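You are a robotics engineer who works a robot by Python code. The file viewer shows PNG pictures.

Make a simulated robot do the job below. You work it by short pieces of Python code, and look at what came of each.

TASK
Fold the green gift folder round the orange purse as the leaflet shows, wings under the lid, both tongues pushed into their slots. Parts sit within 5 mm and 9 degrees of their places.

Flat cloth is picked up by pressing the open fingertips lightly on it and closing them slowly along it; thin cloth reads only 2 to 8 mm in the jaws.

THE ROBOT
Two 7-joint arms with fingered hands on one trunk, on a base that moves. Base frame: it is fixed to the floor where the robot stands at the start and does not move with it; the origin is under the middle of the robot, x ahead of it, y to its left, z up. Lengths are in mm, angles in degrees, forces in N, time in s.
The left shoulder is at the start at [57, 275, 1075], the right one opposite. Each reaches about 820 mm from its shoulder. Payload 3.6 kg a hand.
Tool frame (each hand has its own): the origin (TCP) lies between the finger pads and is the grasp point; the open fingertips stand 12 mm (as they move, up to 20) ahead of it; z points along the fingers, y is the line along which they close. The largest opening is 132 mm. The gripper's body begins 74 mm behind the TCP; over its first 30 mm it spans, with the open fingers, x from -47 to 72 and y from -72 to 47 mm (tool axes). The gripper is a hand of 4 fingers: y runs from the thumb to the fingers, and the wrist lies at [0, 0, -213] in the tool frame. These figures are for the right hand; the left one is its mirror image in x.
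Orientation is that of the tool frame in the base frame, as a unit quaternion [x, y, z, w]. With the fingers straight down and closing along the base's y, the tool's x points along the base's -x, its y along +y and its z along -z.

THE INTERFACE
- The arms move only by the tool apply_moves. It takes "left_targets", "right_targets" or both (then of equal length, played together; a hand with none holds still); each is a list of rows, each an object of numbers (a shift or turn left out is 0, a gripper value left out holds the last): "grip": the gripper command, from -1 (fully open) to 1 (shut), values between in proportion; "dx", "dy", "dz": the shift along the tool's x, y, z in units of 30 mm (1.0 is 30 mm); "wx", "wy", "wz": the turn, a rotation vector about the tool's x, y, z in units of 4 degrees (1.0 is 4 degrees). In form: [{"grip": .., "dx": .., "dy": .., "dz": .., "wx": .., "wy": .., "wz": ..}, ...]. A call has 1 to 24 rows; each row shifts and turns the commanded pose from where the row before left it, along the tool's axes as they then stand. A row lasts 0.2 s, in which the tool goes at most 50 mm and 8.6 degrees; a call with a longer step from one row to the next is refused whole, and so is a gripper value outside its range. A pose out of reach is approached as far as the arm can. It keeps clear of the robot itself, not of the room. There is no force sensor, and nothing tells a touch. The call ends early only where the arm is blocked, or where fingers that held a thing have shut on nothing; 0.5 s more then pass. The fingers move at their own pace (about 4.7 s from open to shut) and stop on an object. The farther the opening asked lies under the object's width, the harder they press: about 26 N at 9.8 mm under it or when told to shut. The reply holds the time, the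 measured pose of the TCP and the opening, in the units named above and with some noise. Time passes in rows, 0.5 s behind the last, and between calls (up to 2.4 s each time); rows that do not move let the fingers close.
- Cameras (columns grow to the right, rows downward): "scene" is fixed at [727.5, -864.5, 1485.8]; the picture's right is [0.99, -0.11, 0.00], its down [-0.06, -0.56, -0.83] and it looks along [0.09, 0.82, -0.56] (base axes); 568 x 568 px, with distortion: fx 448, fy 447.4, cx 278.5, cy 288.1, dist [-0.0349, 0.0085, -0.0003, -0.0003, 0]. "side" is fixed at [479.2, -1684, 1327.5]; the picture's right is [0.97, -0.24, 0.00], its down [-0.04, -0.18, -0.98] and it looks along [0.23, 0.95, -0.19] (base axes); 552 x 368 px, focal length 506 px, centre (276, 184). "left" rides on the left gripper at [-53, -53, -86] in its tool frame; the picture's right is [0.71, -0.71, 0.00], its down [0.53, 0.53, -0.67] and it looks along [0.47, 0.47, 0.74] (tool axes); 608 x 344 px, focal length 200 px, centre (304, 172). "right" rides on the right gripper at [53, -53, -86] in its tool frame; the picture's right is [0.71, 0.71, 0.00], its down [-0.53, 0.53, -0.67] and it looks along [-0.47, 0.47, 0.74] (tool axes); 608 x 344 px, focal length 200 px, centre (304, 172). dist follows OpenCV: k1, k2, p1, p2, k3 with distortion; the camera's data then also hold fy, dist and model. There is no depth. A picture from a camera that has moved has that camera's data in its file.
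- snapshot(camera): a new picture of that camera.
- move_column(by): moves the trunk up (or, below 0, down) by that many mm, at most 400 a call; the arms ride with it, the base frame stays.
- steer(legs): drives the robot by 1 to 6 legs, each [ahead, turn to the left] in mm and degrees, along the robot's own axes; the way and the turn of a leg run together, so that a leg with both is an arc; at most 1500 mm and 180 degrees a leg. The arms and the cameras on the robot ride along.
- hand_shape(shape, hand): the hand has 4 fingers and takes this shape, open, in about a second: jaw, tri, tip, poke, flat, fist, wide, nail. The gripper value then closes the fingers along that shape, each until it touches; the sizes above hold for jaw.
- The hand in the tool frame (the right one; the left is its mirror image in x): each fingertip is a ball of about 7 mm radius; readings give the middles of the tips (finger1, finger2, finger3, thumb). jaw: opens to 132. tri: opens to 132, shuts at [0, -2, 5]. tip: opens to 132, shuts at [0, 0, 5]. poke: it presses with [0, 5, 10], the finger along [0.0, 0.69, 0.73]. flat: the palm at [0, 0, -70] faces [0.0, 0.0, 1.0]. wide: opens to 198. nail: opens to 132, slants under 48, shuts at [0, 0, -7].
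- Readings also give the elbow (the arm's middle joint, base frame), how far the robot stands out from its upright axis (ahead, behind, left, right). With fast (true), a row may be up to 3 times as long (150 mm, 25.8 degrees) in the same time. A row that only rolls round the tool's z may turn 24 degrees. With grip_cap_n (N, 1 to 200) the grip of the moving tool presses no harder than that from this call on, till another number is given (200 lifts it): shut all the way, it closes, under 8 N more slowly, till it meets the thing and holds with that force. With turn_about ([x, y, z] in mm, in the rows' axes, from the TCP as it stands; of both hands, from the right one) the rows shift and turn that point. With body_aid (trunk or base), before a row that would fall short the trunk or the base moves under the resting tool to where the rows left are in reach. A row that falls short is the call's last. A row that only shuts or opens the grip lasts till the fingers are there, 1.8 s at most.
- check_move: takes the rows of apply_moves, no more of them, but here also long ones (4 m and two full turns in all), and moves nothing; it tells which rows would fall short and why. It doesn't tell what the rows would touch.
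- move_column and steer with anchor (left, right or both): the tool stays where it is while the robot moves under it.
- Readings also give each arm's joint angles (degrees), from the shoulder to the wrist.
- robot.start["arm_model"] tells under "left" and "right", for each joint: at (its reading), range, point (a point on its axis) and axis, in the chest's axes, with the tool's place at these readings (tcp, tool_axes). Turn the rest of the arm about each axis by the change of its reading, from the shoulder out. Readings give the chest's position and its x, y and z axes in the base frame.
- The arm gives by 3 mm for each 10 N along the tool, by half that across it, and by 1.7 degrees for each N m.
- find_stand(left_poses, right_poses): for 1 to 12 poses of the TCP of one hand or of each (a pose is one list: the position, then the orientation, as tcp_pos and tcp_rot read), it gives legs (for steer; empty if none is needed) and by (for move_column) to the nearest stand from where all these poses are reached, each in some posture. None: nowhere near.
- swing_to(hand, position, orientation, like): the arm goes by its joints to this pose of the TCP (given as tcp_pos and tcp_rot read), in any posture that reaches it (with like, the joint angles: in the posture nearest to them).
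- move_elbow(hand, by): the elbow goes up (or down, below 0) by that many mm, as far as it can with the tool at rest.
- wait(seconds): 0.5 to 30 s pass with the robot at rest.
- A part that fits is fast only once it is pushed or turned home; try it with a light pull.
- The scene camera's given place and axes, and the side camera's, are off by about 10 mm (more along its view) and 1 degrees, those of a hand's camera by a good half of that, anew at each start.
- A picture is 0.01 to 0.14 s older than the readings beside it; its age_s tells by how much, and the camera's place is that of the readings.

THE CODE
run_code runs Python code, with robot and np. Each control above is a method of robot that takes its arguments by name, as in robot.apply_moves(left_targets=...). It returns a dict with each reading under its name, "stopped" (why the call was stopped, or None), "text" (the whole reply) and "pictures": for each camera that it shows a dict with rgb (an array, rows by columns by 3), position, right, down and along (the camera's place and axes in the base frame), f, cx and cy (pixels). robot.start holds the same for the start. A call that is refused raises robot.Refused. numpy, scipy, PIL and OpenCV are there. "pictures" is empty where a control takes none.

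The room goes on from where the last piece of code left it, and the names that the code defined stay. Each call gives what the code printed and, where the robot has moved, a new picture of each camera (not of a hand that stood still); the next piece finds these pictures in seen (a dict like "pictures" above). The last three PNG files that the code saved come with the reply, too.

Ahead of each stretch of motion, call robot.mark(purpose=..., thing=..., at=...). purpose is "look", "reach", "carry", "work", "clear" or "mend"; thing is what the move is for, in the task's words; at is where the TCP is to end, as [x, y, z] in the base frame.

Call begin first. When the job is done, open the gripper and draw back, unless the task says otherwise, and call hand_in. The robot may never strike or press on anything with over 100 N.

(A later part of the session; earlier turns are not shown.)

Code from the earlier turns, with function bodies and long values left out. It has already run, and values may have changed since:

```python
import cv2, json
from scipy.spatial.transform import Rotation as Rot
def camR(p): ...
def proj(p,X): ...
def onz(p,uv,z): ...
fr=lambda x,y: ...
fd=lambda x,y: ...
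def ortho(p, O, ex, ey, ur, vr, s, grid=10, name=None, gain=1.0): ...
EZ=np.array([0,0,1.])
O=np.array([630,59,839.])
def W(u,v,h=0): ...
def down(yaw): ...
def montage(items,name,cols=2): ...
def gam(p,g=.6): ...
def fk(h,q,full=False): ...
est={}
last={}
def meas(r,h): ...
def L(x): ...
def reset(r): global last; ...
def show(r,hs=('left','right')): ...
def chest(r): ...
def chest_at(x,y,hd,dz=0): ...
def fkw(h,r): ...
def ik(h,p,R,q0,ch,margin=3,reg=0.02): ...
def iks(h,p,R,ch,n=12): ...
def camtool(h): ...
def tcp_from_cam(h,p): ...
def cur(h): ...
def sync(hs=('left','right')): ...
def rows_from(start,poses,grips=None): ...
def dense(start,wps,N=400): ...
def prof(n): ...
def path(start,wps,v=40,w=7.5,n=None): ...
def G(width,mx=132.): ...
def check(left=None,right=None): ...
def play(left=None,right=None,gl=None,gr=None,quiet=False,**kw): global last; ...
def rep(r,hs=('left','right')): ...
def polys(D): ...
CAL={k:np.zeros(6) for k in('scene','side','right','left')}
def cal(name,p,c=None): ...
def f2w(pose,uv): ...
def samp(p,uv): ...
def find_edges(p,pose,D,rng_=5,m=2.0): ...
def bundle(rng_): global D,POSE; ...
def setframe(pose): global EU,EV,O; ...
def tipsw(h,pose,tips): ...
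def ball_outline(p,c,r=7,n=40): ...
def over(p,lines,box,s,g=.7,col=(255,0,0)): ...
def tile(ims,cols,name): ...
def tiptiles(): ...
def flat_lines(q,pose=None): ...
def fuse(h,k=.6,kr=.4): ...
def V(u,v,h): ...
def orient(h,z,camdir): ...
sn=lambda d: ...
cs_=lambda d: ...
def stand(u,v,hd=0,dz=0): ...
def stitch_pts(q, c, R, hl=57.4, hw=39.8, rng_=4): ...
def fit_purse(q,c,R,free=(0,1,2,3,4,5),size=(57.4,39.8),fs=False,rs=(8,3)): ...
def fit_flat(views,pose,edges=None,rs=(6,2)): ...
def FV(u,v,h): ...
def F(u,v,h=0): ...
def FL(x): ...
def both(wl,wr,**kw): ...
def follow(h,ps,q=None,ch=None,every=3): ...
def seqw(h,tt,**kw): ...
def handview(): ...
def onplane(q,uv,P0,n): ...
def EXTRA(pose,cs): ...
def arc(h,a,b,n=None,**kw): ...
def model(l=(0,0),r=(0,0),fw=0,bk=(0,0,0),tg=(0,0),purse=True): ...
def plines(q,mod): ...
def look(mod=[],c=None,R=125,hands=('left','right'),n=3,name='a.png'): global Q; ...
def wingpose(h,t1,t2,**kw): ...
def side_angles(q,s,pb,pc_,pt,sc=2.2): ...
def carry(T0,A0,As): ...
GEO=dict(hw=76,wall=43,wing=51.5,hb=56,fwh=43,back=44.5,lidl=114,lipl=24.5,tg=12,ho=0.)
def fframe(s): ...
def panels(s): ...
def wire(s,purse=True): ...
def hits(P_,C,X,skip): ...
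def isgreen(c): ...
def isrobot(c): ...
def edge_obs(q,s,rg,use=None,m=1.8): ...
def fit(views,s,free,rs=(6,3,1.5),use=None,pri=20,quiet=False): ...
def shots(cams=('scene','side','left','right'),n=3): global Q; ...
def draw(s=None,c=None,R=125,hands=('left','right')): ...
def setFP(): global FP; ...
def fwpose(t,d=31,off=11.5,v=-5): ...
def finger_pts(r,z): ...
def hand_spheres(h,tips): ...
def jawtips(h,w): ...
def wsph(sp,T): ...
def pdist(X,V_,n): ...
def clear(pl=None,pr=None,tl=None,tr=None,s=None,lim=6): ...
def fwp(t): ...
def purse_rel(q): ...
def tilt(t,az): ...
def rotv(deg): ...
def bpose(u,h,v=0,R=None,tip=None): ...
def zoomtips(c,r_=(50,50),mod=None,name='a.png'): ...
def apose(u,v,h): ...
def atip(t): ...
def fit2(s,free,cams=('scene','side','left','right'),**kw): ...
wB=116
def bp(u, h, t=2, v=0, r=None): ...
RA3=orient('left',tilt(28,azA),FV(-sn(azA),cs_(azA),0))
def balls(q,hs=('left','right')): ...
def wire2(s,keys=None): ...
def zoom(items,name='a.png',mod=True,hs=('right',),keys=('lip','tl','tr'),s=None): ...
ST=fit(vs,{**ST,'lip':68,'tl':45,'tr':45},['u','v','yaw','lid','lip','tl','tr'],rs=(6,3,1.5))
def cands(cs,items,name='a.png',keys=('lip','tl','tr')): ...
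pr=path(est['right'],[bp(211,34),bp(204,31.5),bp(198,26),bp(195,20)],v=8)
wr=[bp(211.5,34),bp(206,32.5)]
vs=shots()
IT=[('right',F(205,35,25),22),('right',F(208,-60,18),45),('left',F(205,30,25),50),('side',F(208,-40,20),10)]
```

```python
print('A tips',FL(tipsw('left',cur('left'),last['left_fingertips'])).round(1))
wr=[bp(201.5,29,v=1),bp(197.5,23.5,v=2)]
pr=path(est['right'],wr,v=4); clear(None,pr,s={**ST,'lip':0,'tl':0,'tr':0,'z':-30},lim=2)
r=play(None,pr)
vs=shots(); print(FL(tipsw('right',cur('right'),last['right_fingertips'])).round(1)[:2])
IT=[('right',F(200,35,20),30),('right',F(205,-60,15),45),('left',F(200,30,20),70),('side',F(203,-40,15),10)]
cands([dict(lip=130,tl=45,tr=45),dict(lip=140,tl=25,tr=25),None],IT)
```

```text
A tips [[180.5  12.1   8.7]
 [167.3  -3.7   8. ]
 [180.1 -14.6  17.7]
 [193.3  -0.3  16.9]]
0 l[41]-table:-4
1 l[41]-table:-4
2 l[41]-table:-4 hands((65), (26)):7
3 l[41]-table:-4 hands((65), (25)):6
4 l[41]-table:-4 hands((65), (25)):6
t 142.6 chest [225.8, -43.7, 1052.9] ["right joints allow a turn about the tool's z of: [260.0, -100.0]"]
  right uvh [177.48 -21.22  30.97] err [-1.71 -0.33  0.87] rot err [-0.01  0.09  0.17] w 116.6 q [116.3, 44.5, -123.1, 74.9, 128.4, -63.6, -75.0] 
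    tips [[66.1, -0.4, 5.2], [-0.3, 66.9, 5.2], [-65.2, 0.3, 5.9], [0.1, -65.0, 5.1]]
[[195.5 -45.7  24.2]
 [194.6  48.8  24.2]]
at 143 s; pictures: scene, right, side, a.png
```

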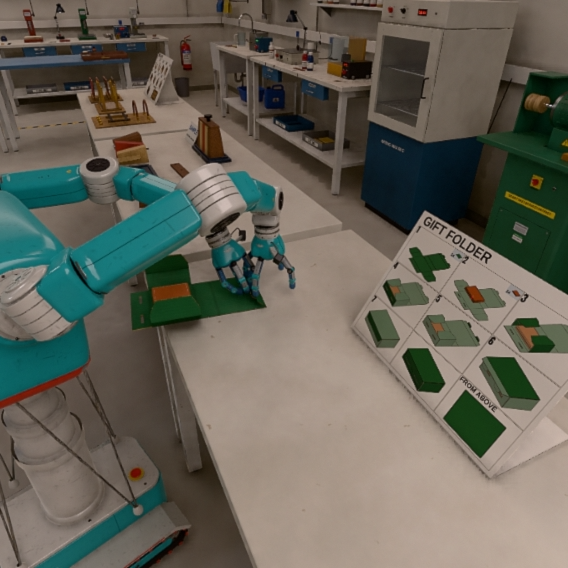

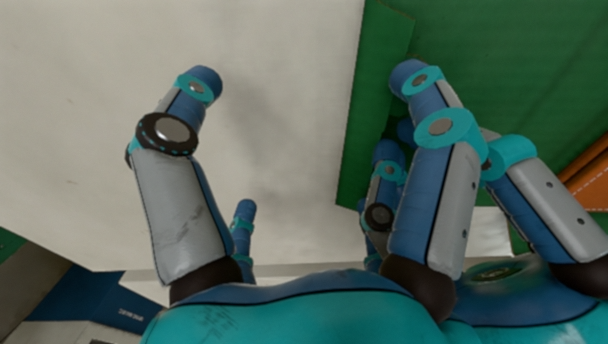

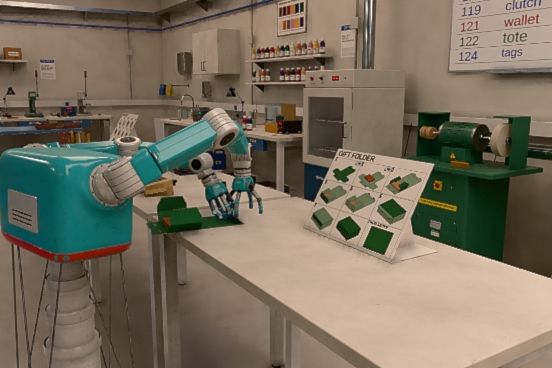

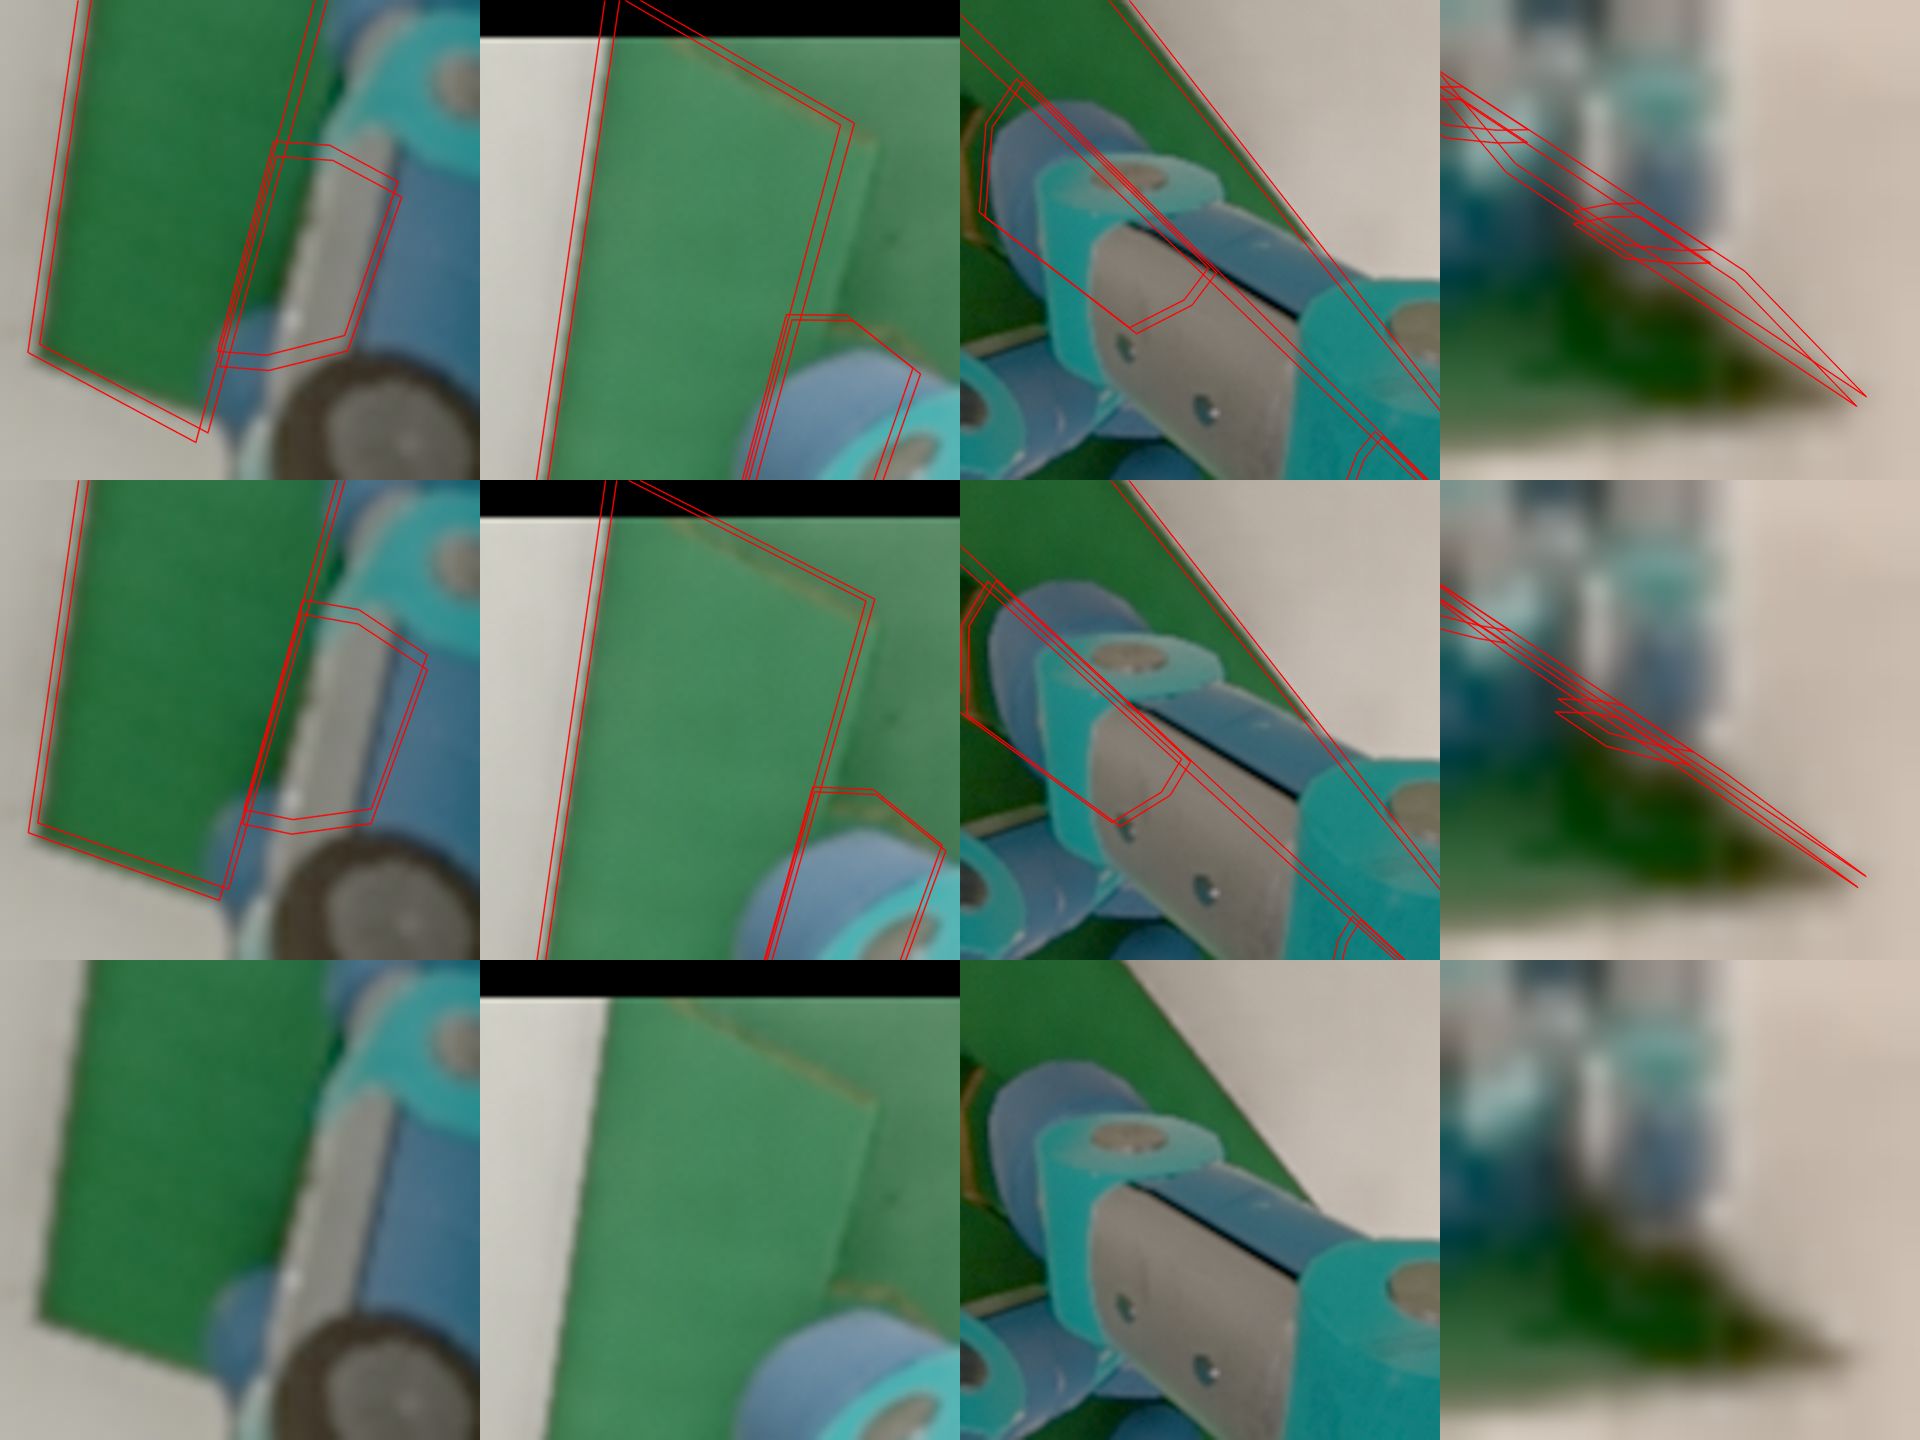

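```python
wr=[bp(205,35,v=1),bp(214,44,v=.5),bp(222,48)]
robot.mark(purpose='reach',thing='gift folder: tongues',at=wr[-1][0].tolist())
r=play(None,path(est['right'],wr,v=10))
print('A tips',last['left_fingertips'],FL(tipsw('left',cur('left'),last['left_fingertips'])).round(1))
vs=shots(); print(FL(tipsw('right',cur('right'),last['right_fingertips'])).round(1)[:2])
IT=[('right',F(218,35,25),30),('right',F(218,-60,20),45),('left',F(218,20,25),70),('side',F(218,-40,20),12)]
cands([dict(lip=70,tl=5,tr=5),dict(lip=82,tl=5,tr=5),None],IT)
```

```text
t 144.1 chest [225.6, -43.7, 1052.9] ["right joints allow a turn about the tool's z of: [260.0, -100.0]"]
  right uvh [202.79 -26.06  55.87] err [-0.42  0.06  1.27] rot err [ 0.04 -0.08  0.07] w 116.4 q [115.5, 44.0, -120.9, 67.0, 129.3, -69.1, -79.8] 
    tips [[65.5, -0.3, 5.5], [0.1, 65.9, 5.4], [-65.2, 0.3, 5.9], [0.1, -65.0, 5.1]]
A tips [[-14.6, -0.5, 5.7], [-0.7, 14.7, 5.4], [14.3, -0.1, 4.7], [0.1, -13.8, 6.4]] [[181.   13.6   7.9]
 [166.5  -1.    7.7]
 [180.  -13.4  18.2]
 [193.5   1.   16.6]]
[[221.5 -46.6  48.7]
 [220.8  46.5  48.8]]
at 144 s; pictures: scene, right, side, a.png
```

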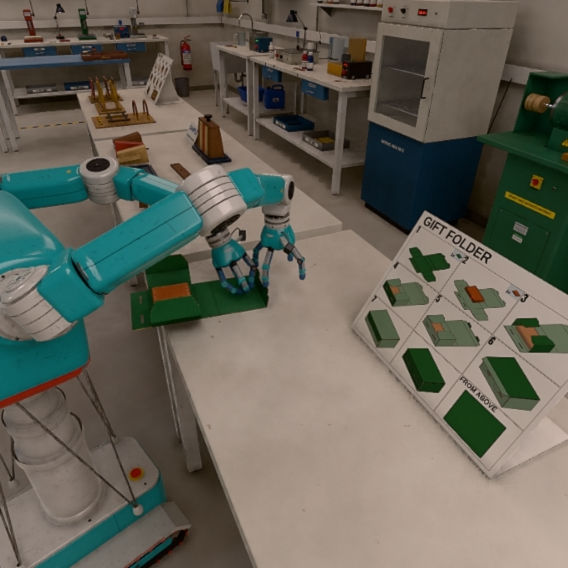

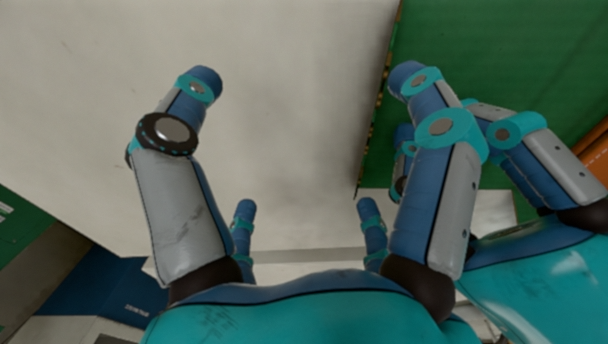

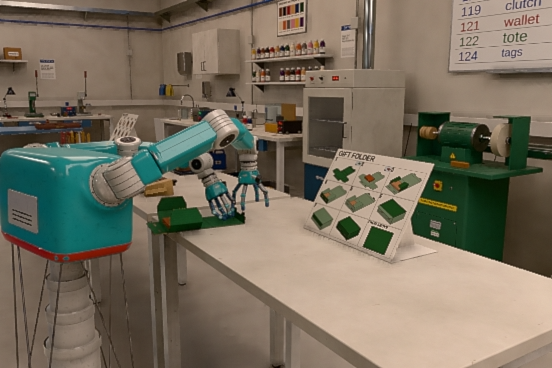

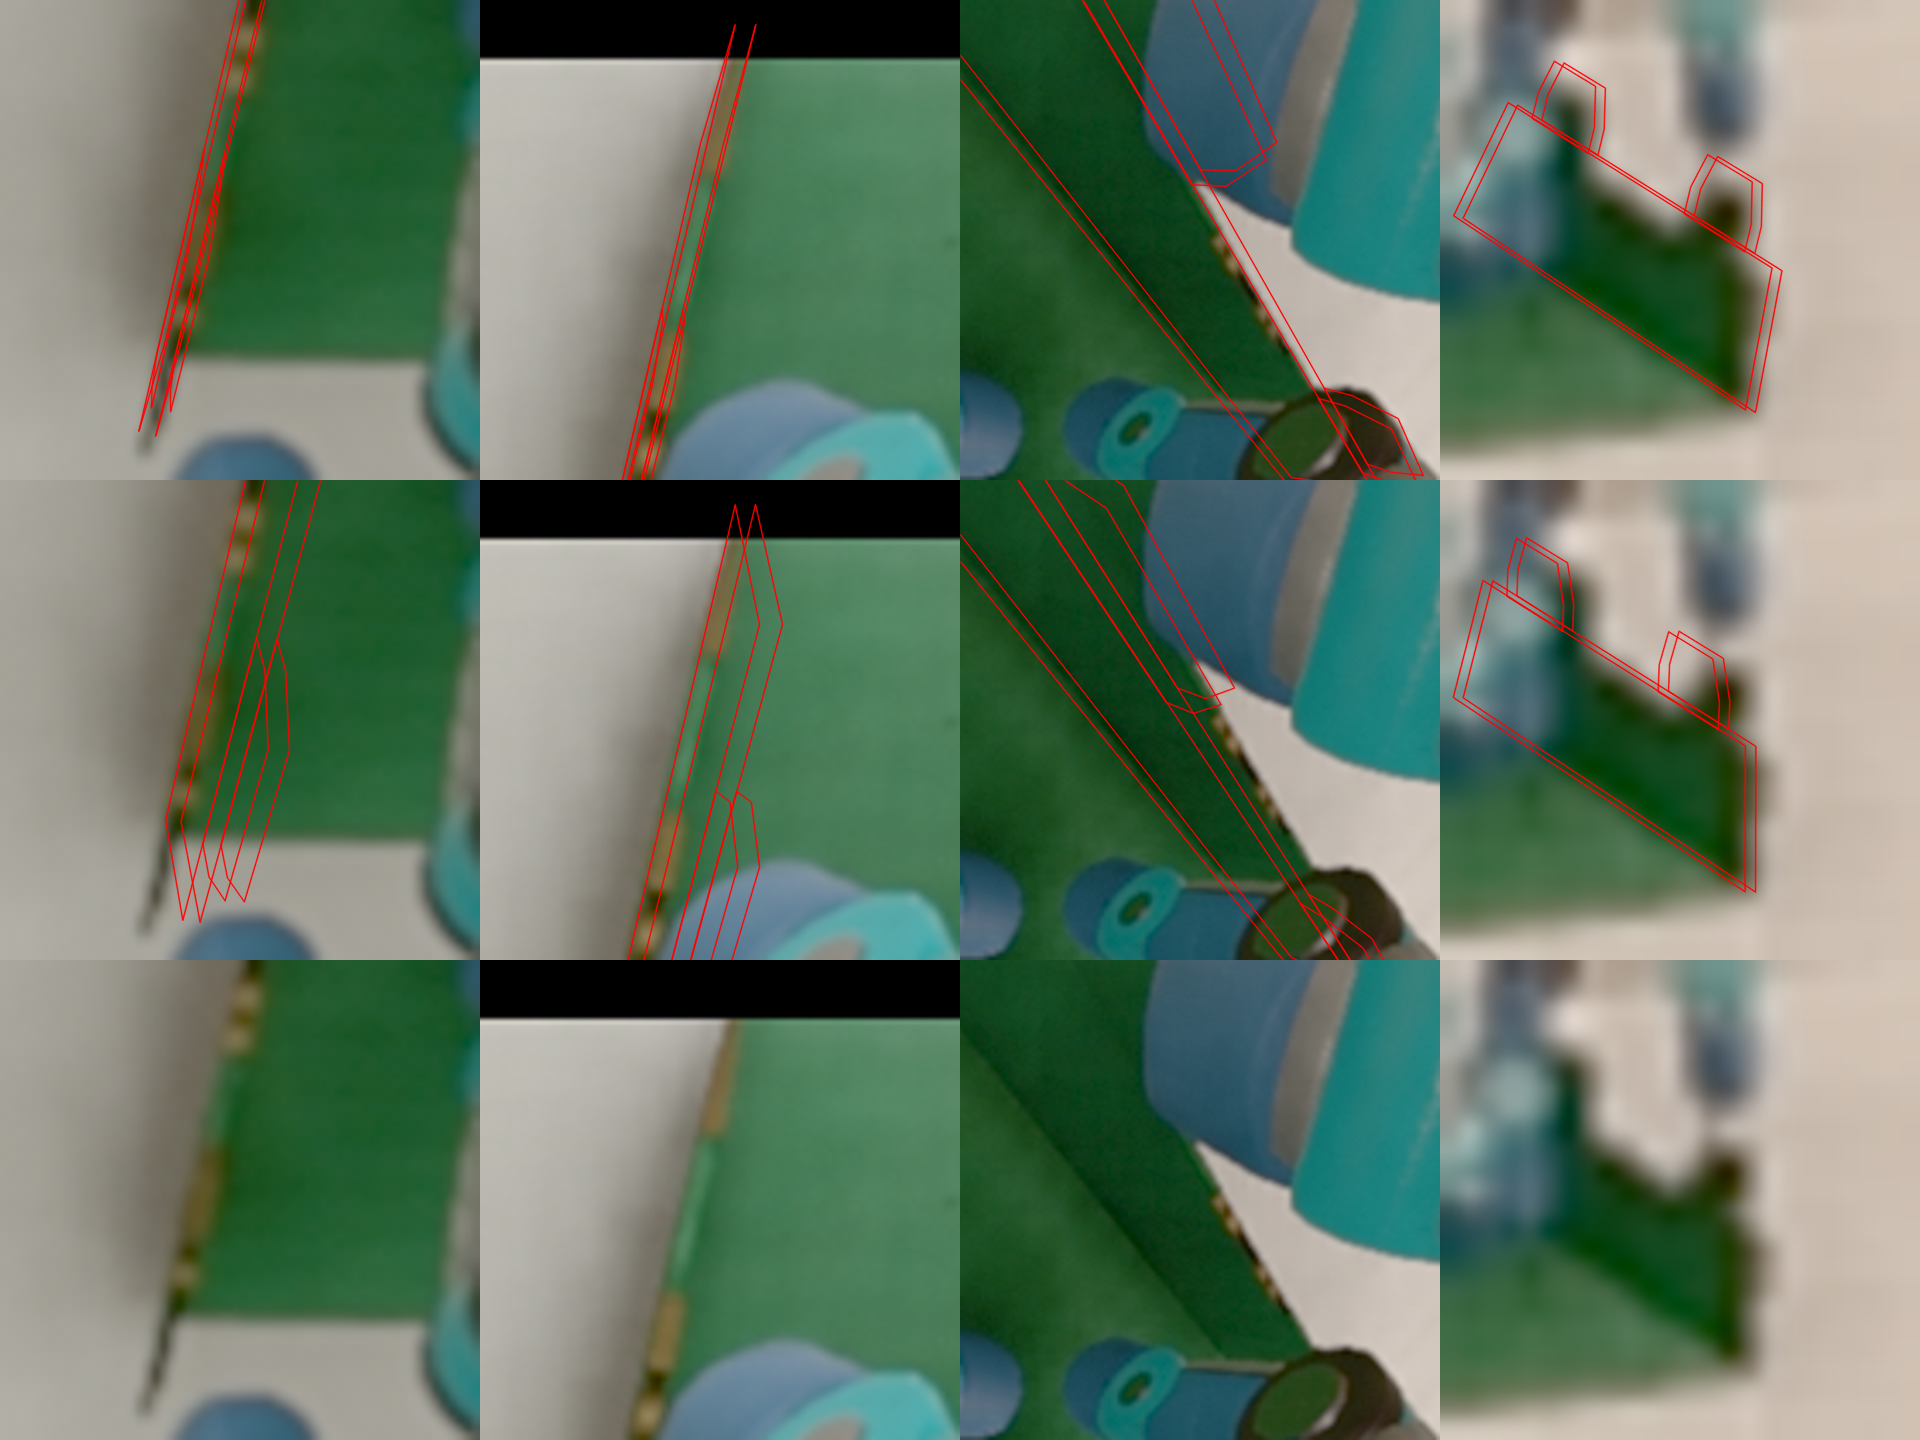

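```python
def unz(item,X,Y):
    cam,c,rr=item; x,y=proj(Q[cam],c)[0].astype(int); s=240/rr; return np.array([x-rr+X/s,y-rr+Y/s])
def handpose(h):
    # tool pose that goes with the stored picture
    q=Q[h]; c=CAL[h]; M=camR(q)@Rot.from_rotvec(np.radians(c[3:])).as_matrix().T; p=dict(q); p['position']=q['position']-M@c[:3]; p['right'],p['down'],p['along']=M.T; return tcp_from_cam(h,p)
q=Q['right']; print('cam',FL(q['position']).round(1)); T=handpose('right'); print('balls',FL(tipsw('right',T,last['right_fingertips']))[:2].round(1),'est',FL(tipsw('right',est['right'],jawtips('right',wB)))[:2].round(1))
for it_,X,Y in((IT[1],172,440),(IT[0],186,310)):
    px=unz(it_,X,Y); print(px,[FL(onz(q,px,O[2]+h_)).round(1) for h_ in(33,0)])
```

```text
cam [265.2 -77.5 148.5]
balls [[221.5 -46.6  48.7]
 [220.8  46.5  48.8]] est [[222. -46.  48.]
 [222.  46.  48.]]
[386.25  71.5 ] [array([[224.8, -45.5,  33. ]]), array([[213.3, -36.3,   0. ]])]
[359.25 181.75] [array([[224.9,  37. ,  33. ]]), array([[213.4,  69.7,   0. ]])]
at 144 s; pictures: none, as the robot has not moved
```

```python
CL=np.array([213.8,-.3])
def pol(rho,psi,v=0): return bp(CL[0]+rho*cs_(psi),CL[1]+rho*sn(psi),v=v,r=42.9)
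robot.mark(purpose='work',thing='gift folder: tongues',at=pol(28,80)[0].tolist())
pr=[pol(48,78),pol(46,74),pol(44,73),pol(42,73),pol(40.6,73.3),pol(39.9,77),pol(39.3,81),pol(38.6,84.5)]
r=play(None,pr,gr=G(108))
vs=shots(); T=handpose('right'); print(FL(tipsw('right',T,last['right_fingertips'])).round(1)[:2])
ST['u']=-63.0
cands([dict(lip=78,tl=20,tr=20),None],IT)
```

```text
t 146.2 chest [223.4, -43.1, 1051.1] ["right joints allow a turn about the tool's z of: [260.0, -100.0]"]
  right uvh [194.05 -23.89  45.12] err [-1.66  1.22  0.51] rot err [-0.06  0.    0.15] w 108.1 q [116.0, 44.1, -122.3, 69.8, 129.4, -66.9, -78.3] 
    tips [[61.0, 0.3, 4.4], [0.3, 61.4, 4.9], [-61.3, 0.0, 4.4], [-0.5, -60.5, 6.6]]
[[215.3 -42.   39.3]
 [214.8  44.1  38.7]]
at 146 s; pictures: scene, right, side, a.png
```

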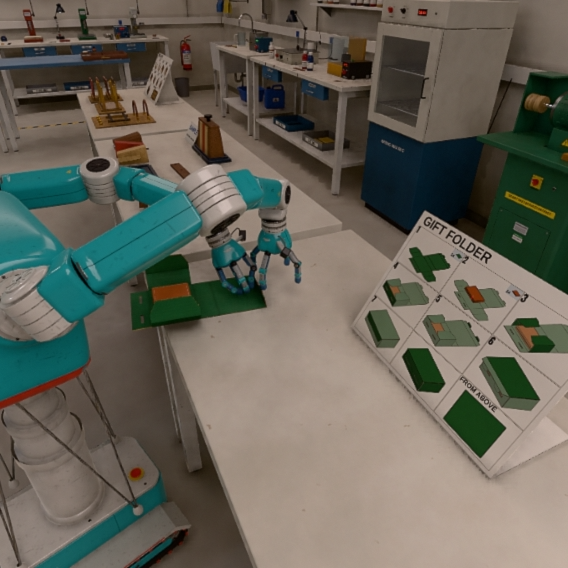

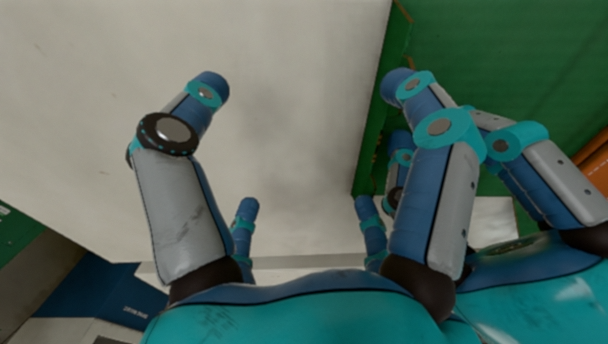

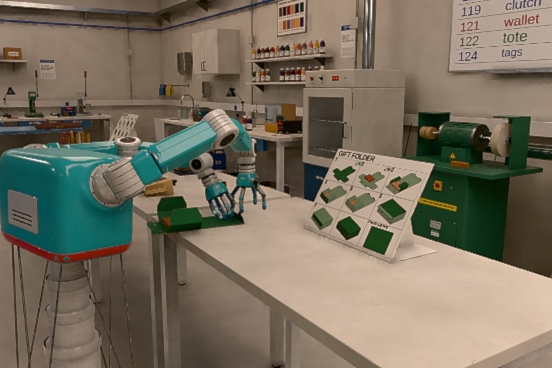

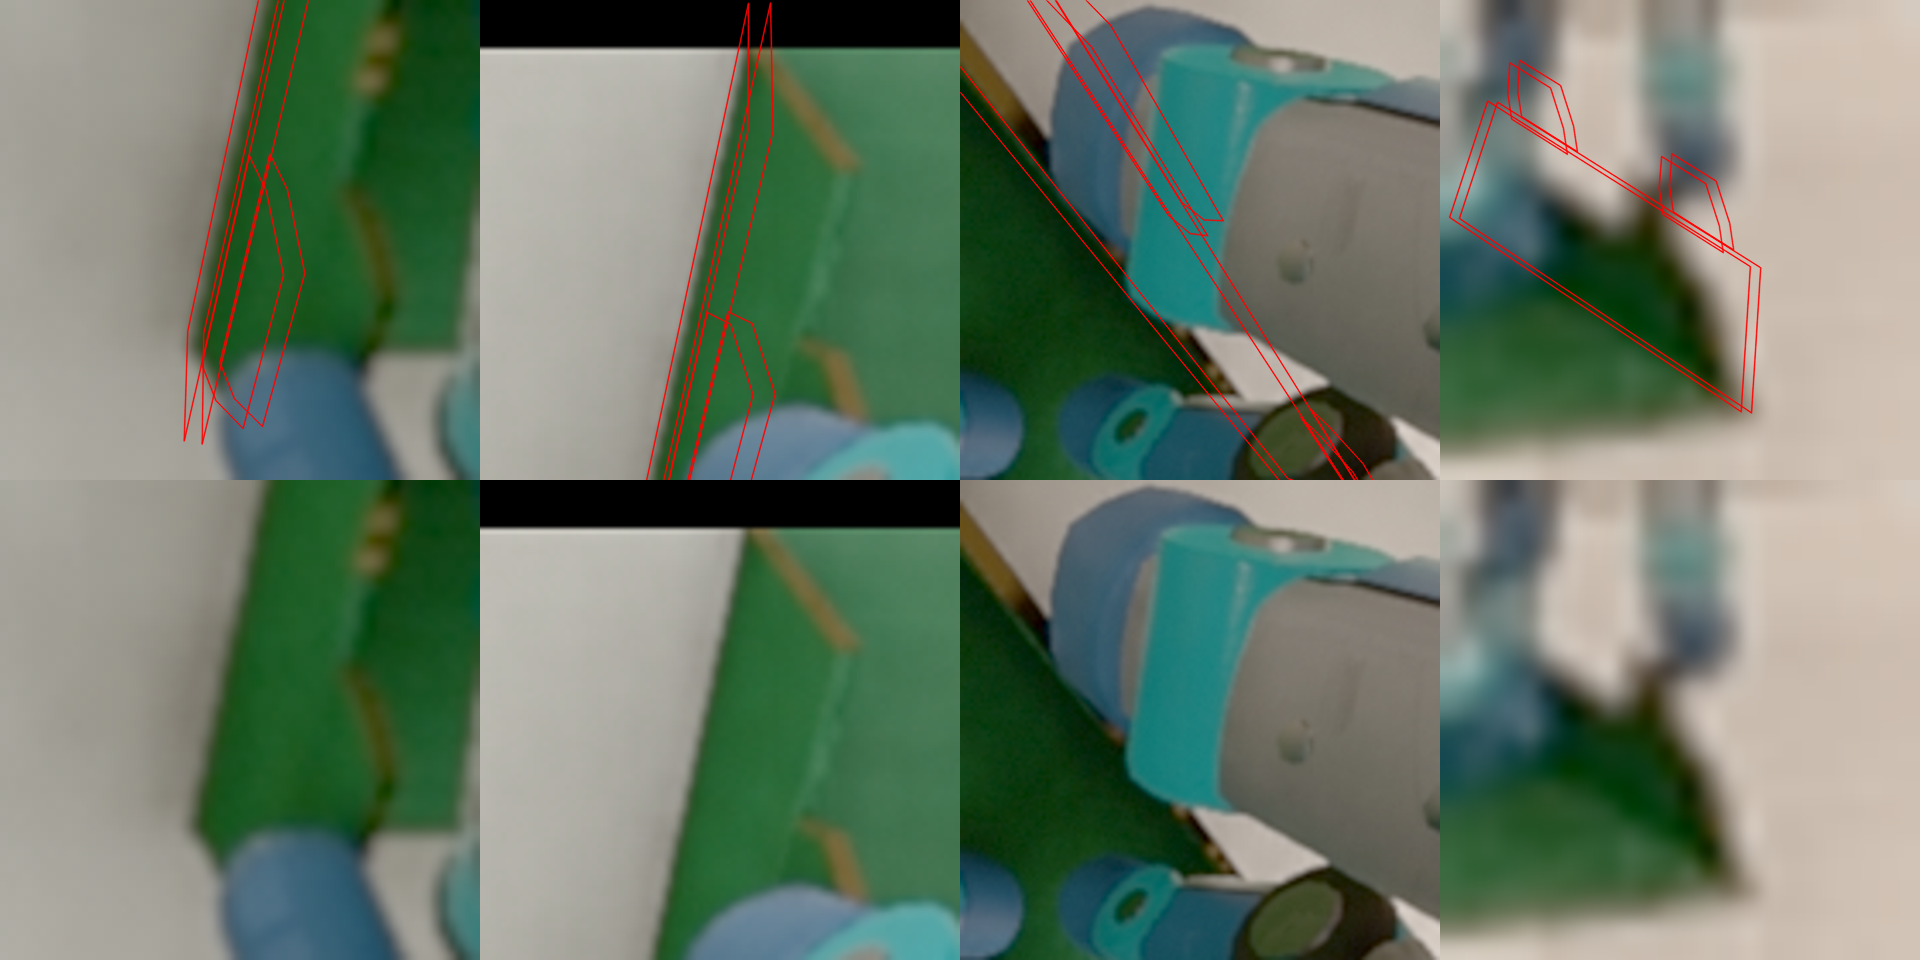

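```python
GEO['lipl']=24; ST.update(u=-63.1,lip=97,tl=5,tr=5); setFP()
for t_,az_,u_,v_ in((28,-42,190,2),(32,-45,192,0),(35,-45,192,0),(33,-45,192,4),(38,-45,192,0)):
    R_=orient('left',tilt(t_,az_),FV(-sn(az_),cs_(az_),0))
    pl=path(est['left'],[(F(180,0,22),RA3),(F(u_-1,v_,22),R_),(F(u_,v_,9),R_)],v=8)
    print(t_,az_,u_,v_,robot.check_move(left_targets=rows_from(est['left'],pl))['text'].split('\n')[0][:160]); follow('left',pl[-1:])
    for w_ in (0,8):
        X=wsph(hand_spheres('left',jawtips('left',w_)),(F(u_,v_,16),R_)); l=FL(X[:,:3]); print('  w',w_,'thumb',l[[83,77,70,63]].round(0).tolist(),'low',l[[20,14,41,35]].round(1).tolist())
```

```text
28 -42 190 2 left hand would fall short: row 3, 4 (row 3: the arm would meet the robot's body; short by 5.0 mm and 0.0 degrees; the last pose is in reach with the trunk move
left 0 [125. -14.   9.] [ 103.   -2.  -83.   43.  102.  -55. -138.] 0.0 elbow [-155.  253.  226.] wrist [ 61.  62. 197.]
  w 0 thumb [[198.0, 1.0, 14.0], [206.0, 5.0, 26.0], [212.0, 15.0, 53.0], [198.0, 28.0, 91.0]] low [[191.8, 7.0, 9.3], [188.6, 21.0, 13.8], [185.2, -0.3, 9.3], [171.0, 1.4, 13.8]]
  w 8 thumb [[202.0, 2.0, 15.0], [210.0, 6.0, 27.0], [215.0, 15.0, 54.0], [198.0, 28.0, 91.0]] low [[191.8, 10.8, 7.9], [188.7, 24.8, 12.2], [181.4, -0.8, 7.9], [167.1, 0.9, 12.2]]
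32 -45 192 0 every row is in reach
left 0 [127. -16.   9.] [ 101.    1.  -83.   47.  101.  -51. -140.] 0.0 elbow [-153.  268.  221.] wrist [ 59.  74. 190.]
  w 0 thumb [[200.0, -1.0, 14.0], [208.0, 3.0, 27.0], [213.0, 13.0, 53.0], [197.0, 30.0, 90.0]] low [[194.4, 4.6, 9.1], [191.7, 18.9, 12.8], [187.4, -2.4, 9.1], [173.1, 0.3, 12.8]]
  w 8 thumb [[204.0, -1.0, 16.0], [211.0, 3.0, 28.0], [216.0, 14.0, 55.0], [197.0, 30.0, 90.0]] low [[194.7, 8.3, 7.6], [192.1, 22.7, 11.1], [183.7, -2.7, 7.6], [169.3, -0.1, 11.1]]
35 -45 192 0 every row is in reach
left 0 [127. -16.   9.] [ 100.    3.  -83.   52.   99.  -47. -138.] 0.0 elbow [-152.  282.  220.] wrist [ 53.  81. 183.]
  w 0 thumb [[200.0, -1.0, 15.0], [207.0, 3.0, 27.0], [211.0, 15.0, 54.0], [195.0, 32.0, 89.0]] low [[194.7, 4.3, 9.1], [191.9, 18.8, 12.1], [187.7, -2.7, 9.1], [173.2, 0.1, 12.1]]
  w 8 thumb [[204.0, -1.0, 16.0], [211.0, 4.0, 29.0], [215.0, 15.0, 55.0], [195.0, 32.0, 89.0]] low [[195.0, 8.0, 7.4], [192.3, 22.5, 10.2], [184.0, -3.0, 7.4], [169.5, -0.3, 10.2]]
33 -45 192 4 every row is in reach
left 0 [128. -12.   9.] [ 100.    2.  -83.   49.  101.  -50. -140.] 0.0 elbow [-152.  277.  221.] wrist [ 57.  80. 188.]
  w 0 thumb [[200.0, 3.0, 15.0], [207.0, 7.0, 27.0], [212.0, 18.0, 53.0], [196.0, 35.0, 90.0]] low [[194.5, 8.5, 9.1], [191.8, 22.8, 12.6], [187.5, 1.5, 9.1], [173.2, 4.2, 12.6]]
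  w 8 thumb [[204.0, 3.0, 16.0], [211.0, 7.0, 28.0], [216.0, 18.0, 55.0], [196.0, 35.0, 90.0]] low [[194.8, 12.2, 7.6], [192.2, 26.6, 10.8], [183.8, 1.2, 7.6], [169.4, 3.8, 10.8]]
38 -45 192 0 every row is in reach
left 0 [127. -16.   9.] [  99.    5.  -83.   56.   97.  -43. -136.] 0.0 elbow [-151.  295.  217.] wrist [ 48.  88. 177.]
  w 0 thumb [[200.0, -1.0, 15.0], [207.0, 4.0, 28.0], [210.0, 16.0, 54.0], [192.0, 35.0, 88.0]] low [[194.9, 4.1, 9.0], [192.0, 18.6, 11.4], [187.9, -2.9, 9.0], [173.4, -0.0, 11.4]]
  w 8 thumb [[204.0, -1.0, 17.0], [211.0, 4.0, 29.0], [213.0, 17.0, 55.0], [192.0, 35.0, 88.0]] low [[195.3, 7.7, 7.3], [192.6, 22.2, 9.4], [184.3, -3.3, 7.3], [169.8, -0.6, 9.4]]
at 146 s; pictures: scene, side
```

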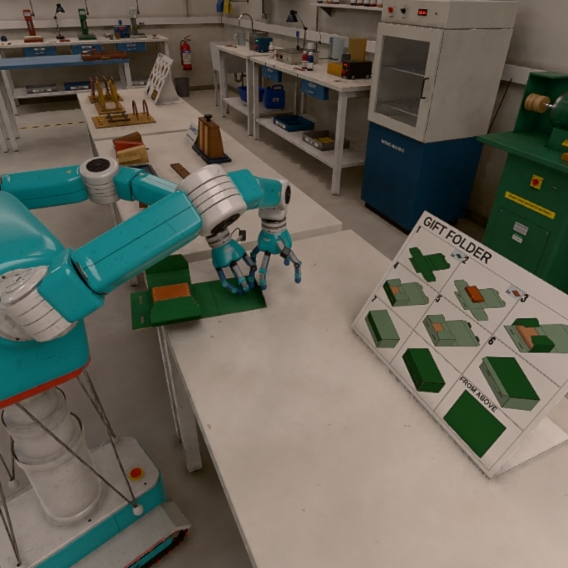

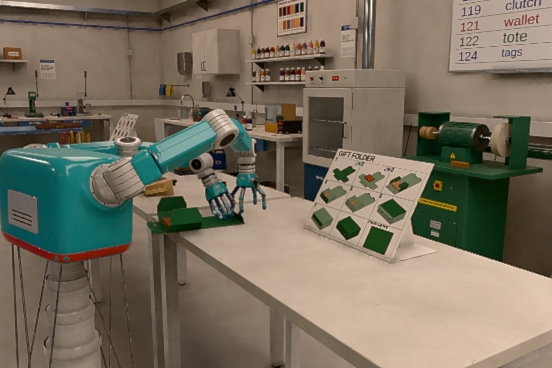

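```python
rB=42.9
RA4=orient('left',tilt(37,-45),FV(-sn(-45),cs_(-45),0))
pr=path(est['right'],[bp(226,38.5),bp(234.5,33)],n=3); pr+=[pr[-1]]*5
p0=est['left'][0]
pl=[est['left']]+path(est['left'],[(p0+10*EZ,RA3),(F(193,-2,21),RA4),(F(195.5,-4,15),RA4),(F(196.2,-4.7,9.8),RA4)],n=7)
pr2=path(pr[-1],[bp(222,32.5),bp(211,32.5)],v=5)
clear([pl[-1]]*2,[pr2[-1],bp(203,28)],tl=jawtips('left',0),s={**ST,'lip':0,'tl':0,'tr':0,'z':-30},lim=4)
if check(pl,pr):
    robot.mark(purpose='reach',thing='gift folder: lip',at=pl[-1][0].tolist())
    r=play(pl,pr,gl=[None,None]+[1]*6)
    robot.mark(purpose='work',thing='gift folder: tongues',at=bp(204,30)[0].tolist())
    r=play(None,pr2)
    vs=shots(); print(FL(tipsw('right',handpose('right'),last['right_fingertips'])).round(1)[:2]); print(last['left_fingertips'],FL(tipsw('left',handpose('left'),last['left_fingertips'])).round(1))
    IT=[('right',F(210,35,25),30),('right',F(210,-55,20),55),('left',F(210,35,25),80),('side',F(210,-40,20),12)]
    cands([dict(lip=95,tl=50,tr=50),None],IT)
```

```text
0 l[20]-table:-4 hands((63), (26)):3
1 l[20]-table:-4 hands((63), (25)):-3
every row is in reach
left fingertips at the last pose, as now bent (base frame): [[764.0, 91.0, 852.0], [754.0, 74.0, 851.0], [766.0, 66.0, 864.0], [778.0, 82.0, 863.0]]
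right fingertips at the last pose, as now bent (base frame): [[807.0, 49.0, 884.0], [791.0, 134.0, 884.0], [875.0, 150.0, 888.0], [891.0, 65.0, 887.0]]
t 148.3 chest [223.4, -43.0, 1051.3] ["left joints allow a turn about the tool's z of: [30.0, -180.0]", "right joints allow a turn about the tool's z of: [260.0, -90.0]"]
  left uvh [131.05 -21.33  15.45] err [ 0.3  -0.02  5.65] rot err [-0.33 -0.44  0.08] w 0.0 q [100.4, 4.0, -83.9, 53.9, 99.1, -43.8, -136.4] 
    tips [[-6.7, -0.1, 5.7], [-0.1, 5.7, 5.9], [8.3, 0.5, 6.6], [-0.1, -6.1, 6.1]]
  right uvh [211.65 -26.59  39.18] err [-0.01  0.77 -0.31] rot err [-0.03 -0.08  0.18] w 108.8 q [113.4, 42.5, -121.2, 64.1, 129.5, -68.4, -81.2] 
    tips [[59.8, 0.4, 5.7], [-0.5, 59.3, 4.8], [-61.3, 0.0, 4.4], [-0.5, -60.8, 5.4]]
t 150.2 chest [224.7, -43.8, 1054.1] ["right joints allow a turn about the tool's z of: [260.0, -100.0]"]
  right uvh [190.55 -24.31  38.69] err [ 2.18 -0.05 -0.31] rot err [ 0.09 -0.3  -0.12] w 106.1 q [116.1, 44.5, -123.0, 72.0, 129.0, -65.0, -76.9] 
    tips [[58.8, -0.4, 4.7], [0.0, 58.8, 5.2], [-61.3, 0.0, 4.4], [-1.1, -61.4, 6.7]]
[[214.7 -41.5  32.2]
 [214.6  41.9  31.9]]
[[-6.3, -0.8, 4.1], [0.2, 5.4, 3.5], [6.2, 0.2, 3.6], [0.1, -4.0, 2.8]] [[198.8  -1.8   6.9]
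 [192.3  -8.1   7.5]
 [196.4 -12.9  12.2]
 [200.4  -6.7  12.1]]
at 150 s; pictures: scene, right, left, side, a.png
```

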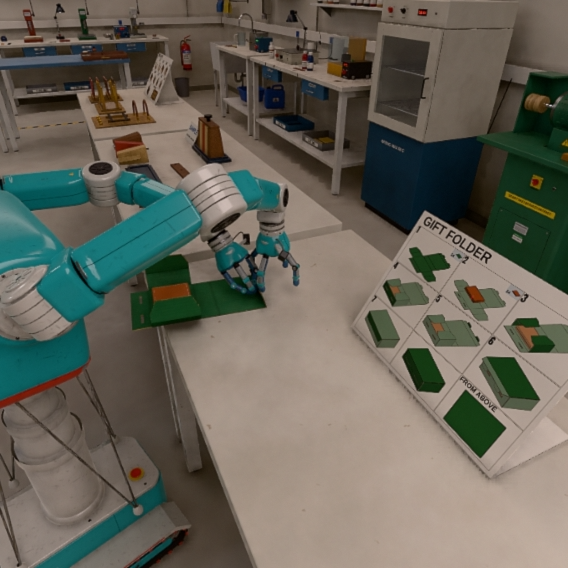

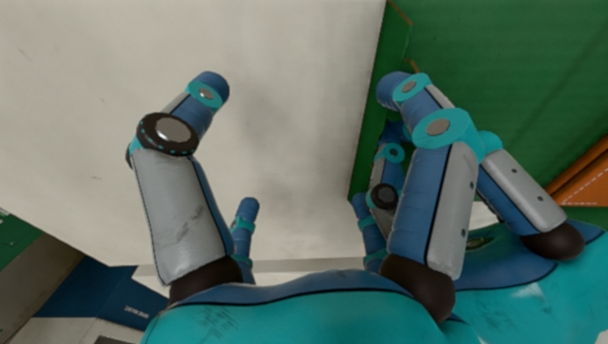

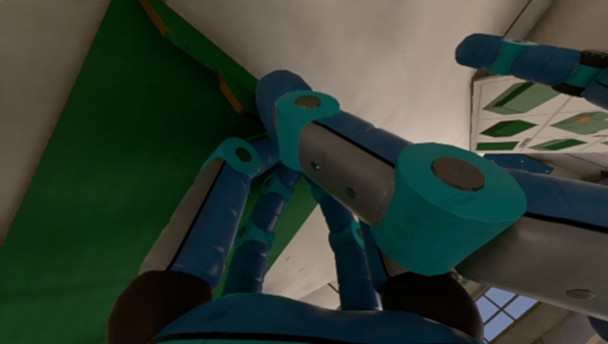

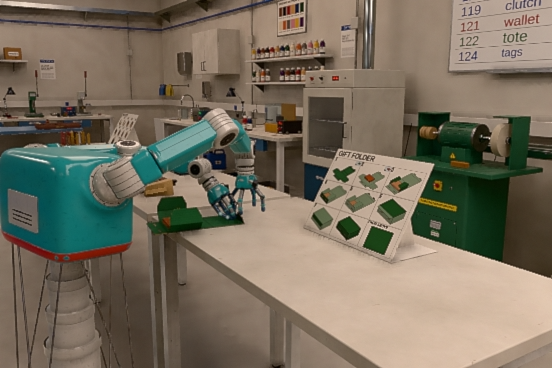

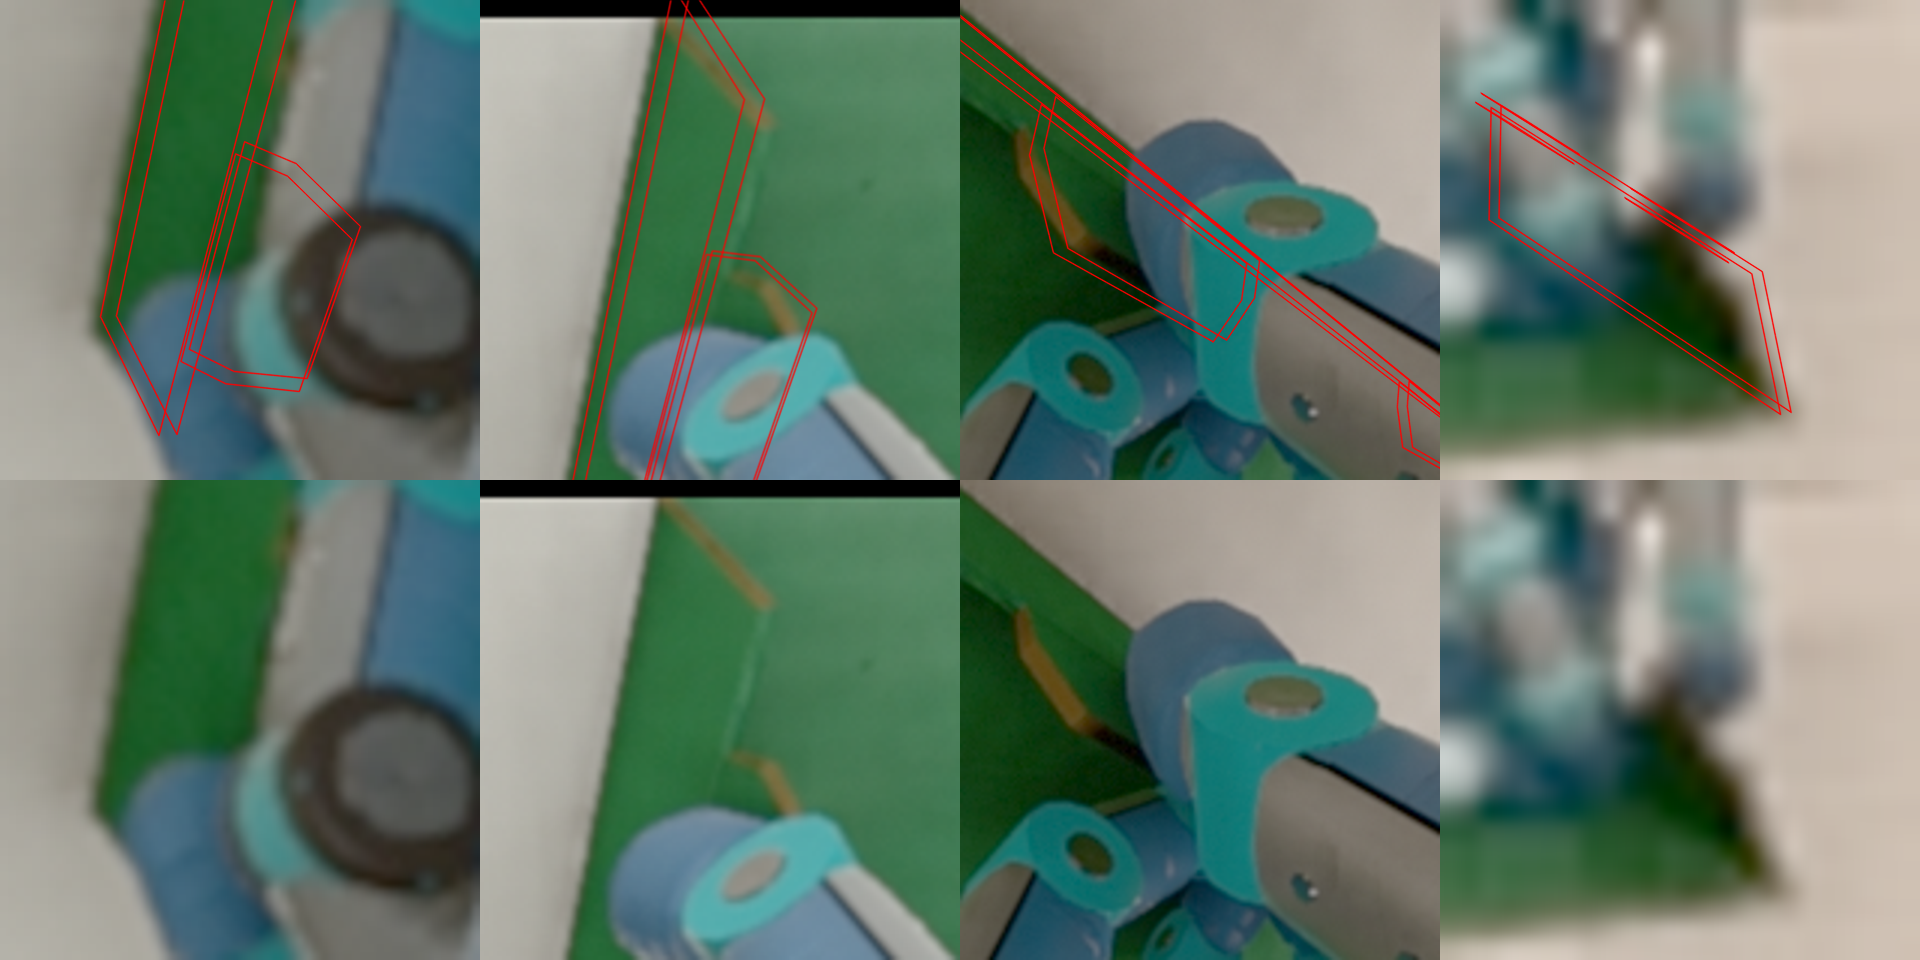

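```python
def vec_fit(item,P0,P1,key,i0,i1,var,base,rng,sd=-1):
    q=Q[item[0]]; d=unz(item,*P1)-unz(item,*P0); best=[]
    for a in rng:
        V_,n,*_=panels({**ST,**base,**{k:a for k in var}})[key]; p=proj(q,V_[[i0,i1]]+sd*n); best.append((np.linalg.norm(p[1]-p[0]-d),a,(p[0]-unz(item,*P0)).round(1)))
    return min(best,key=lambda x:x[0])
print(vec_fit(IT[1],(178,22),(285,132),'lip',0,1,['lip'],{},range(60,150)))
print(vec_fit(IT[2],(68,132),(132,235),'tl',5,3,['tl'],{'lip':103},range(-10,120)))
zoom([('left',F(208,50,20),110)],s={**ST,'lip':103,'tl':22,'tr':22})
```

```text
(np.float64(0.11001136368678831), 104, array([ 3.5, -7.9]))
(np.float64(2.8556227661546036), 6, array([ 1.8, -1.4]))
at 150 s; pictures: a.png
```

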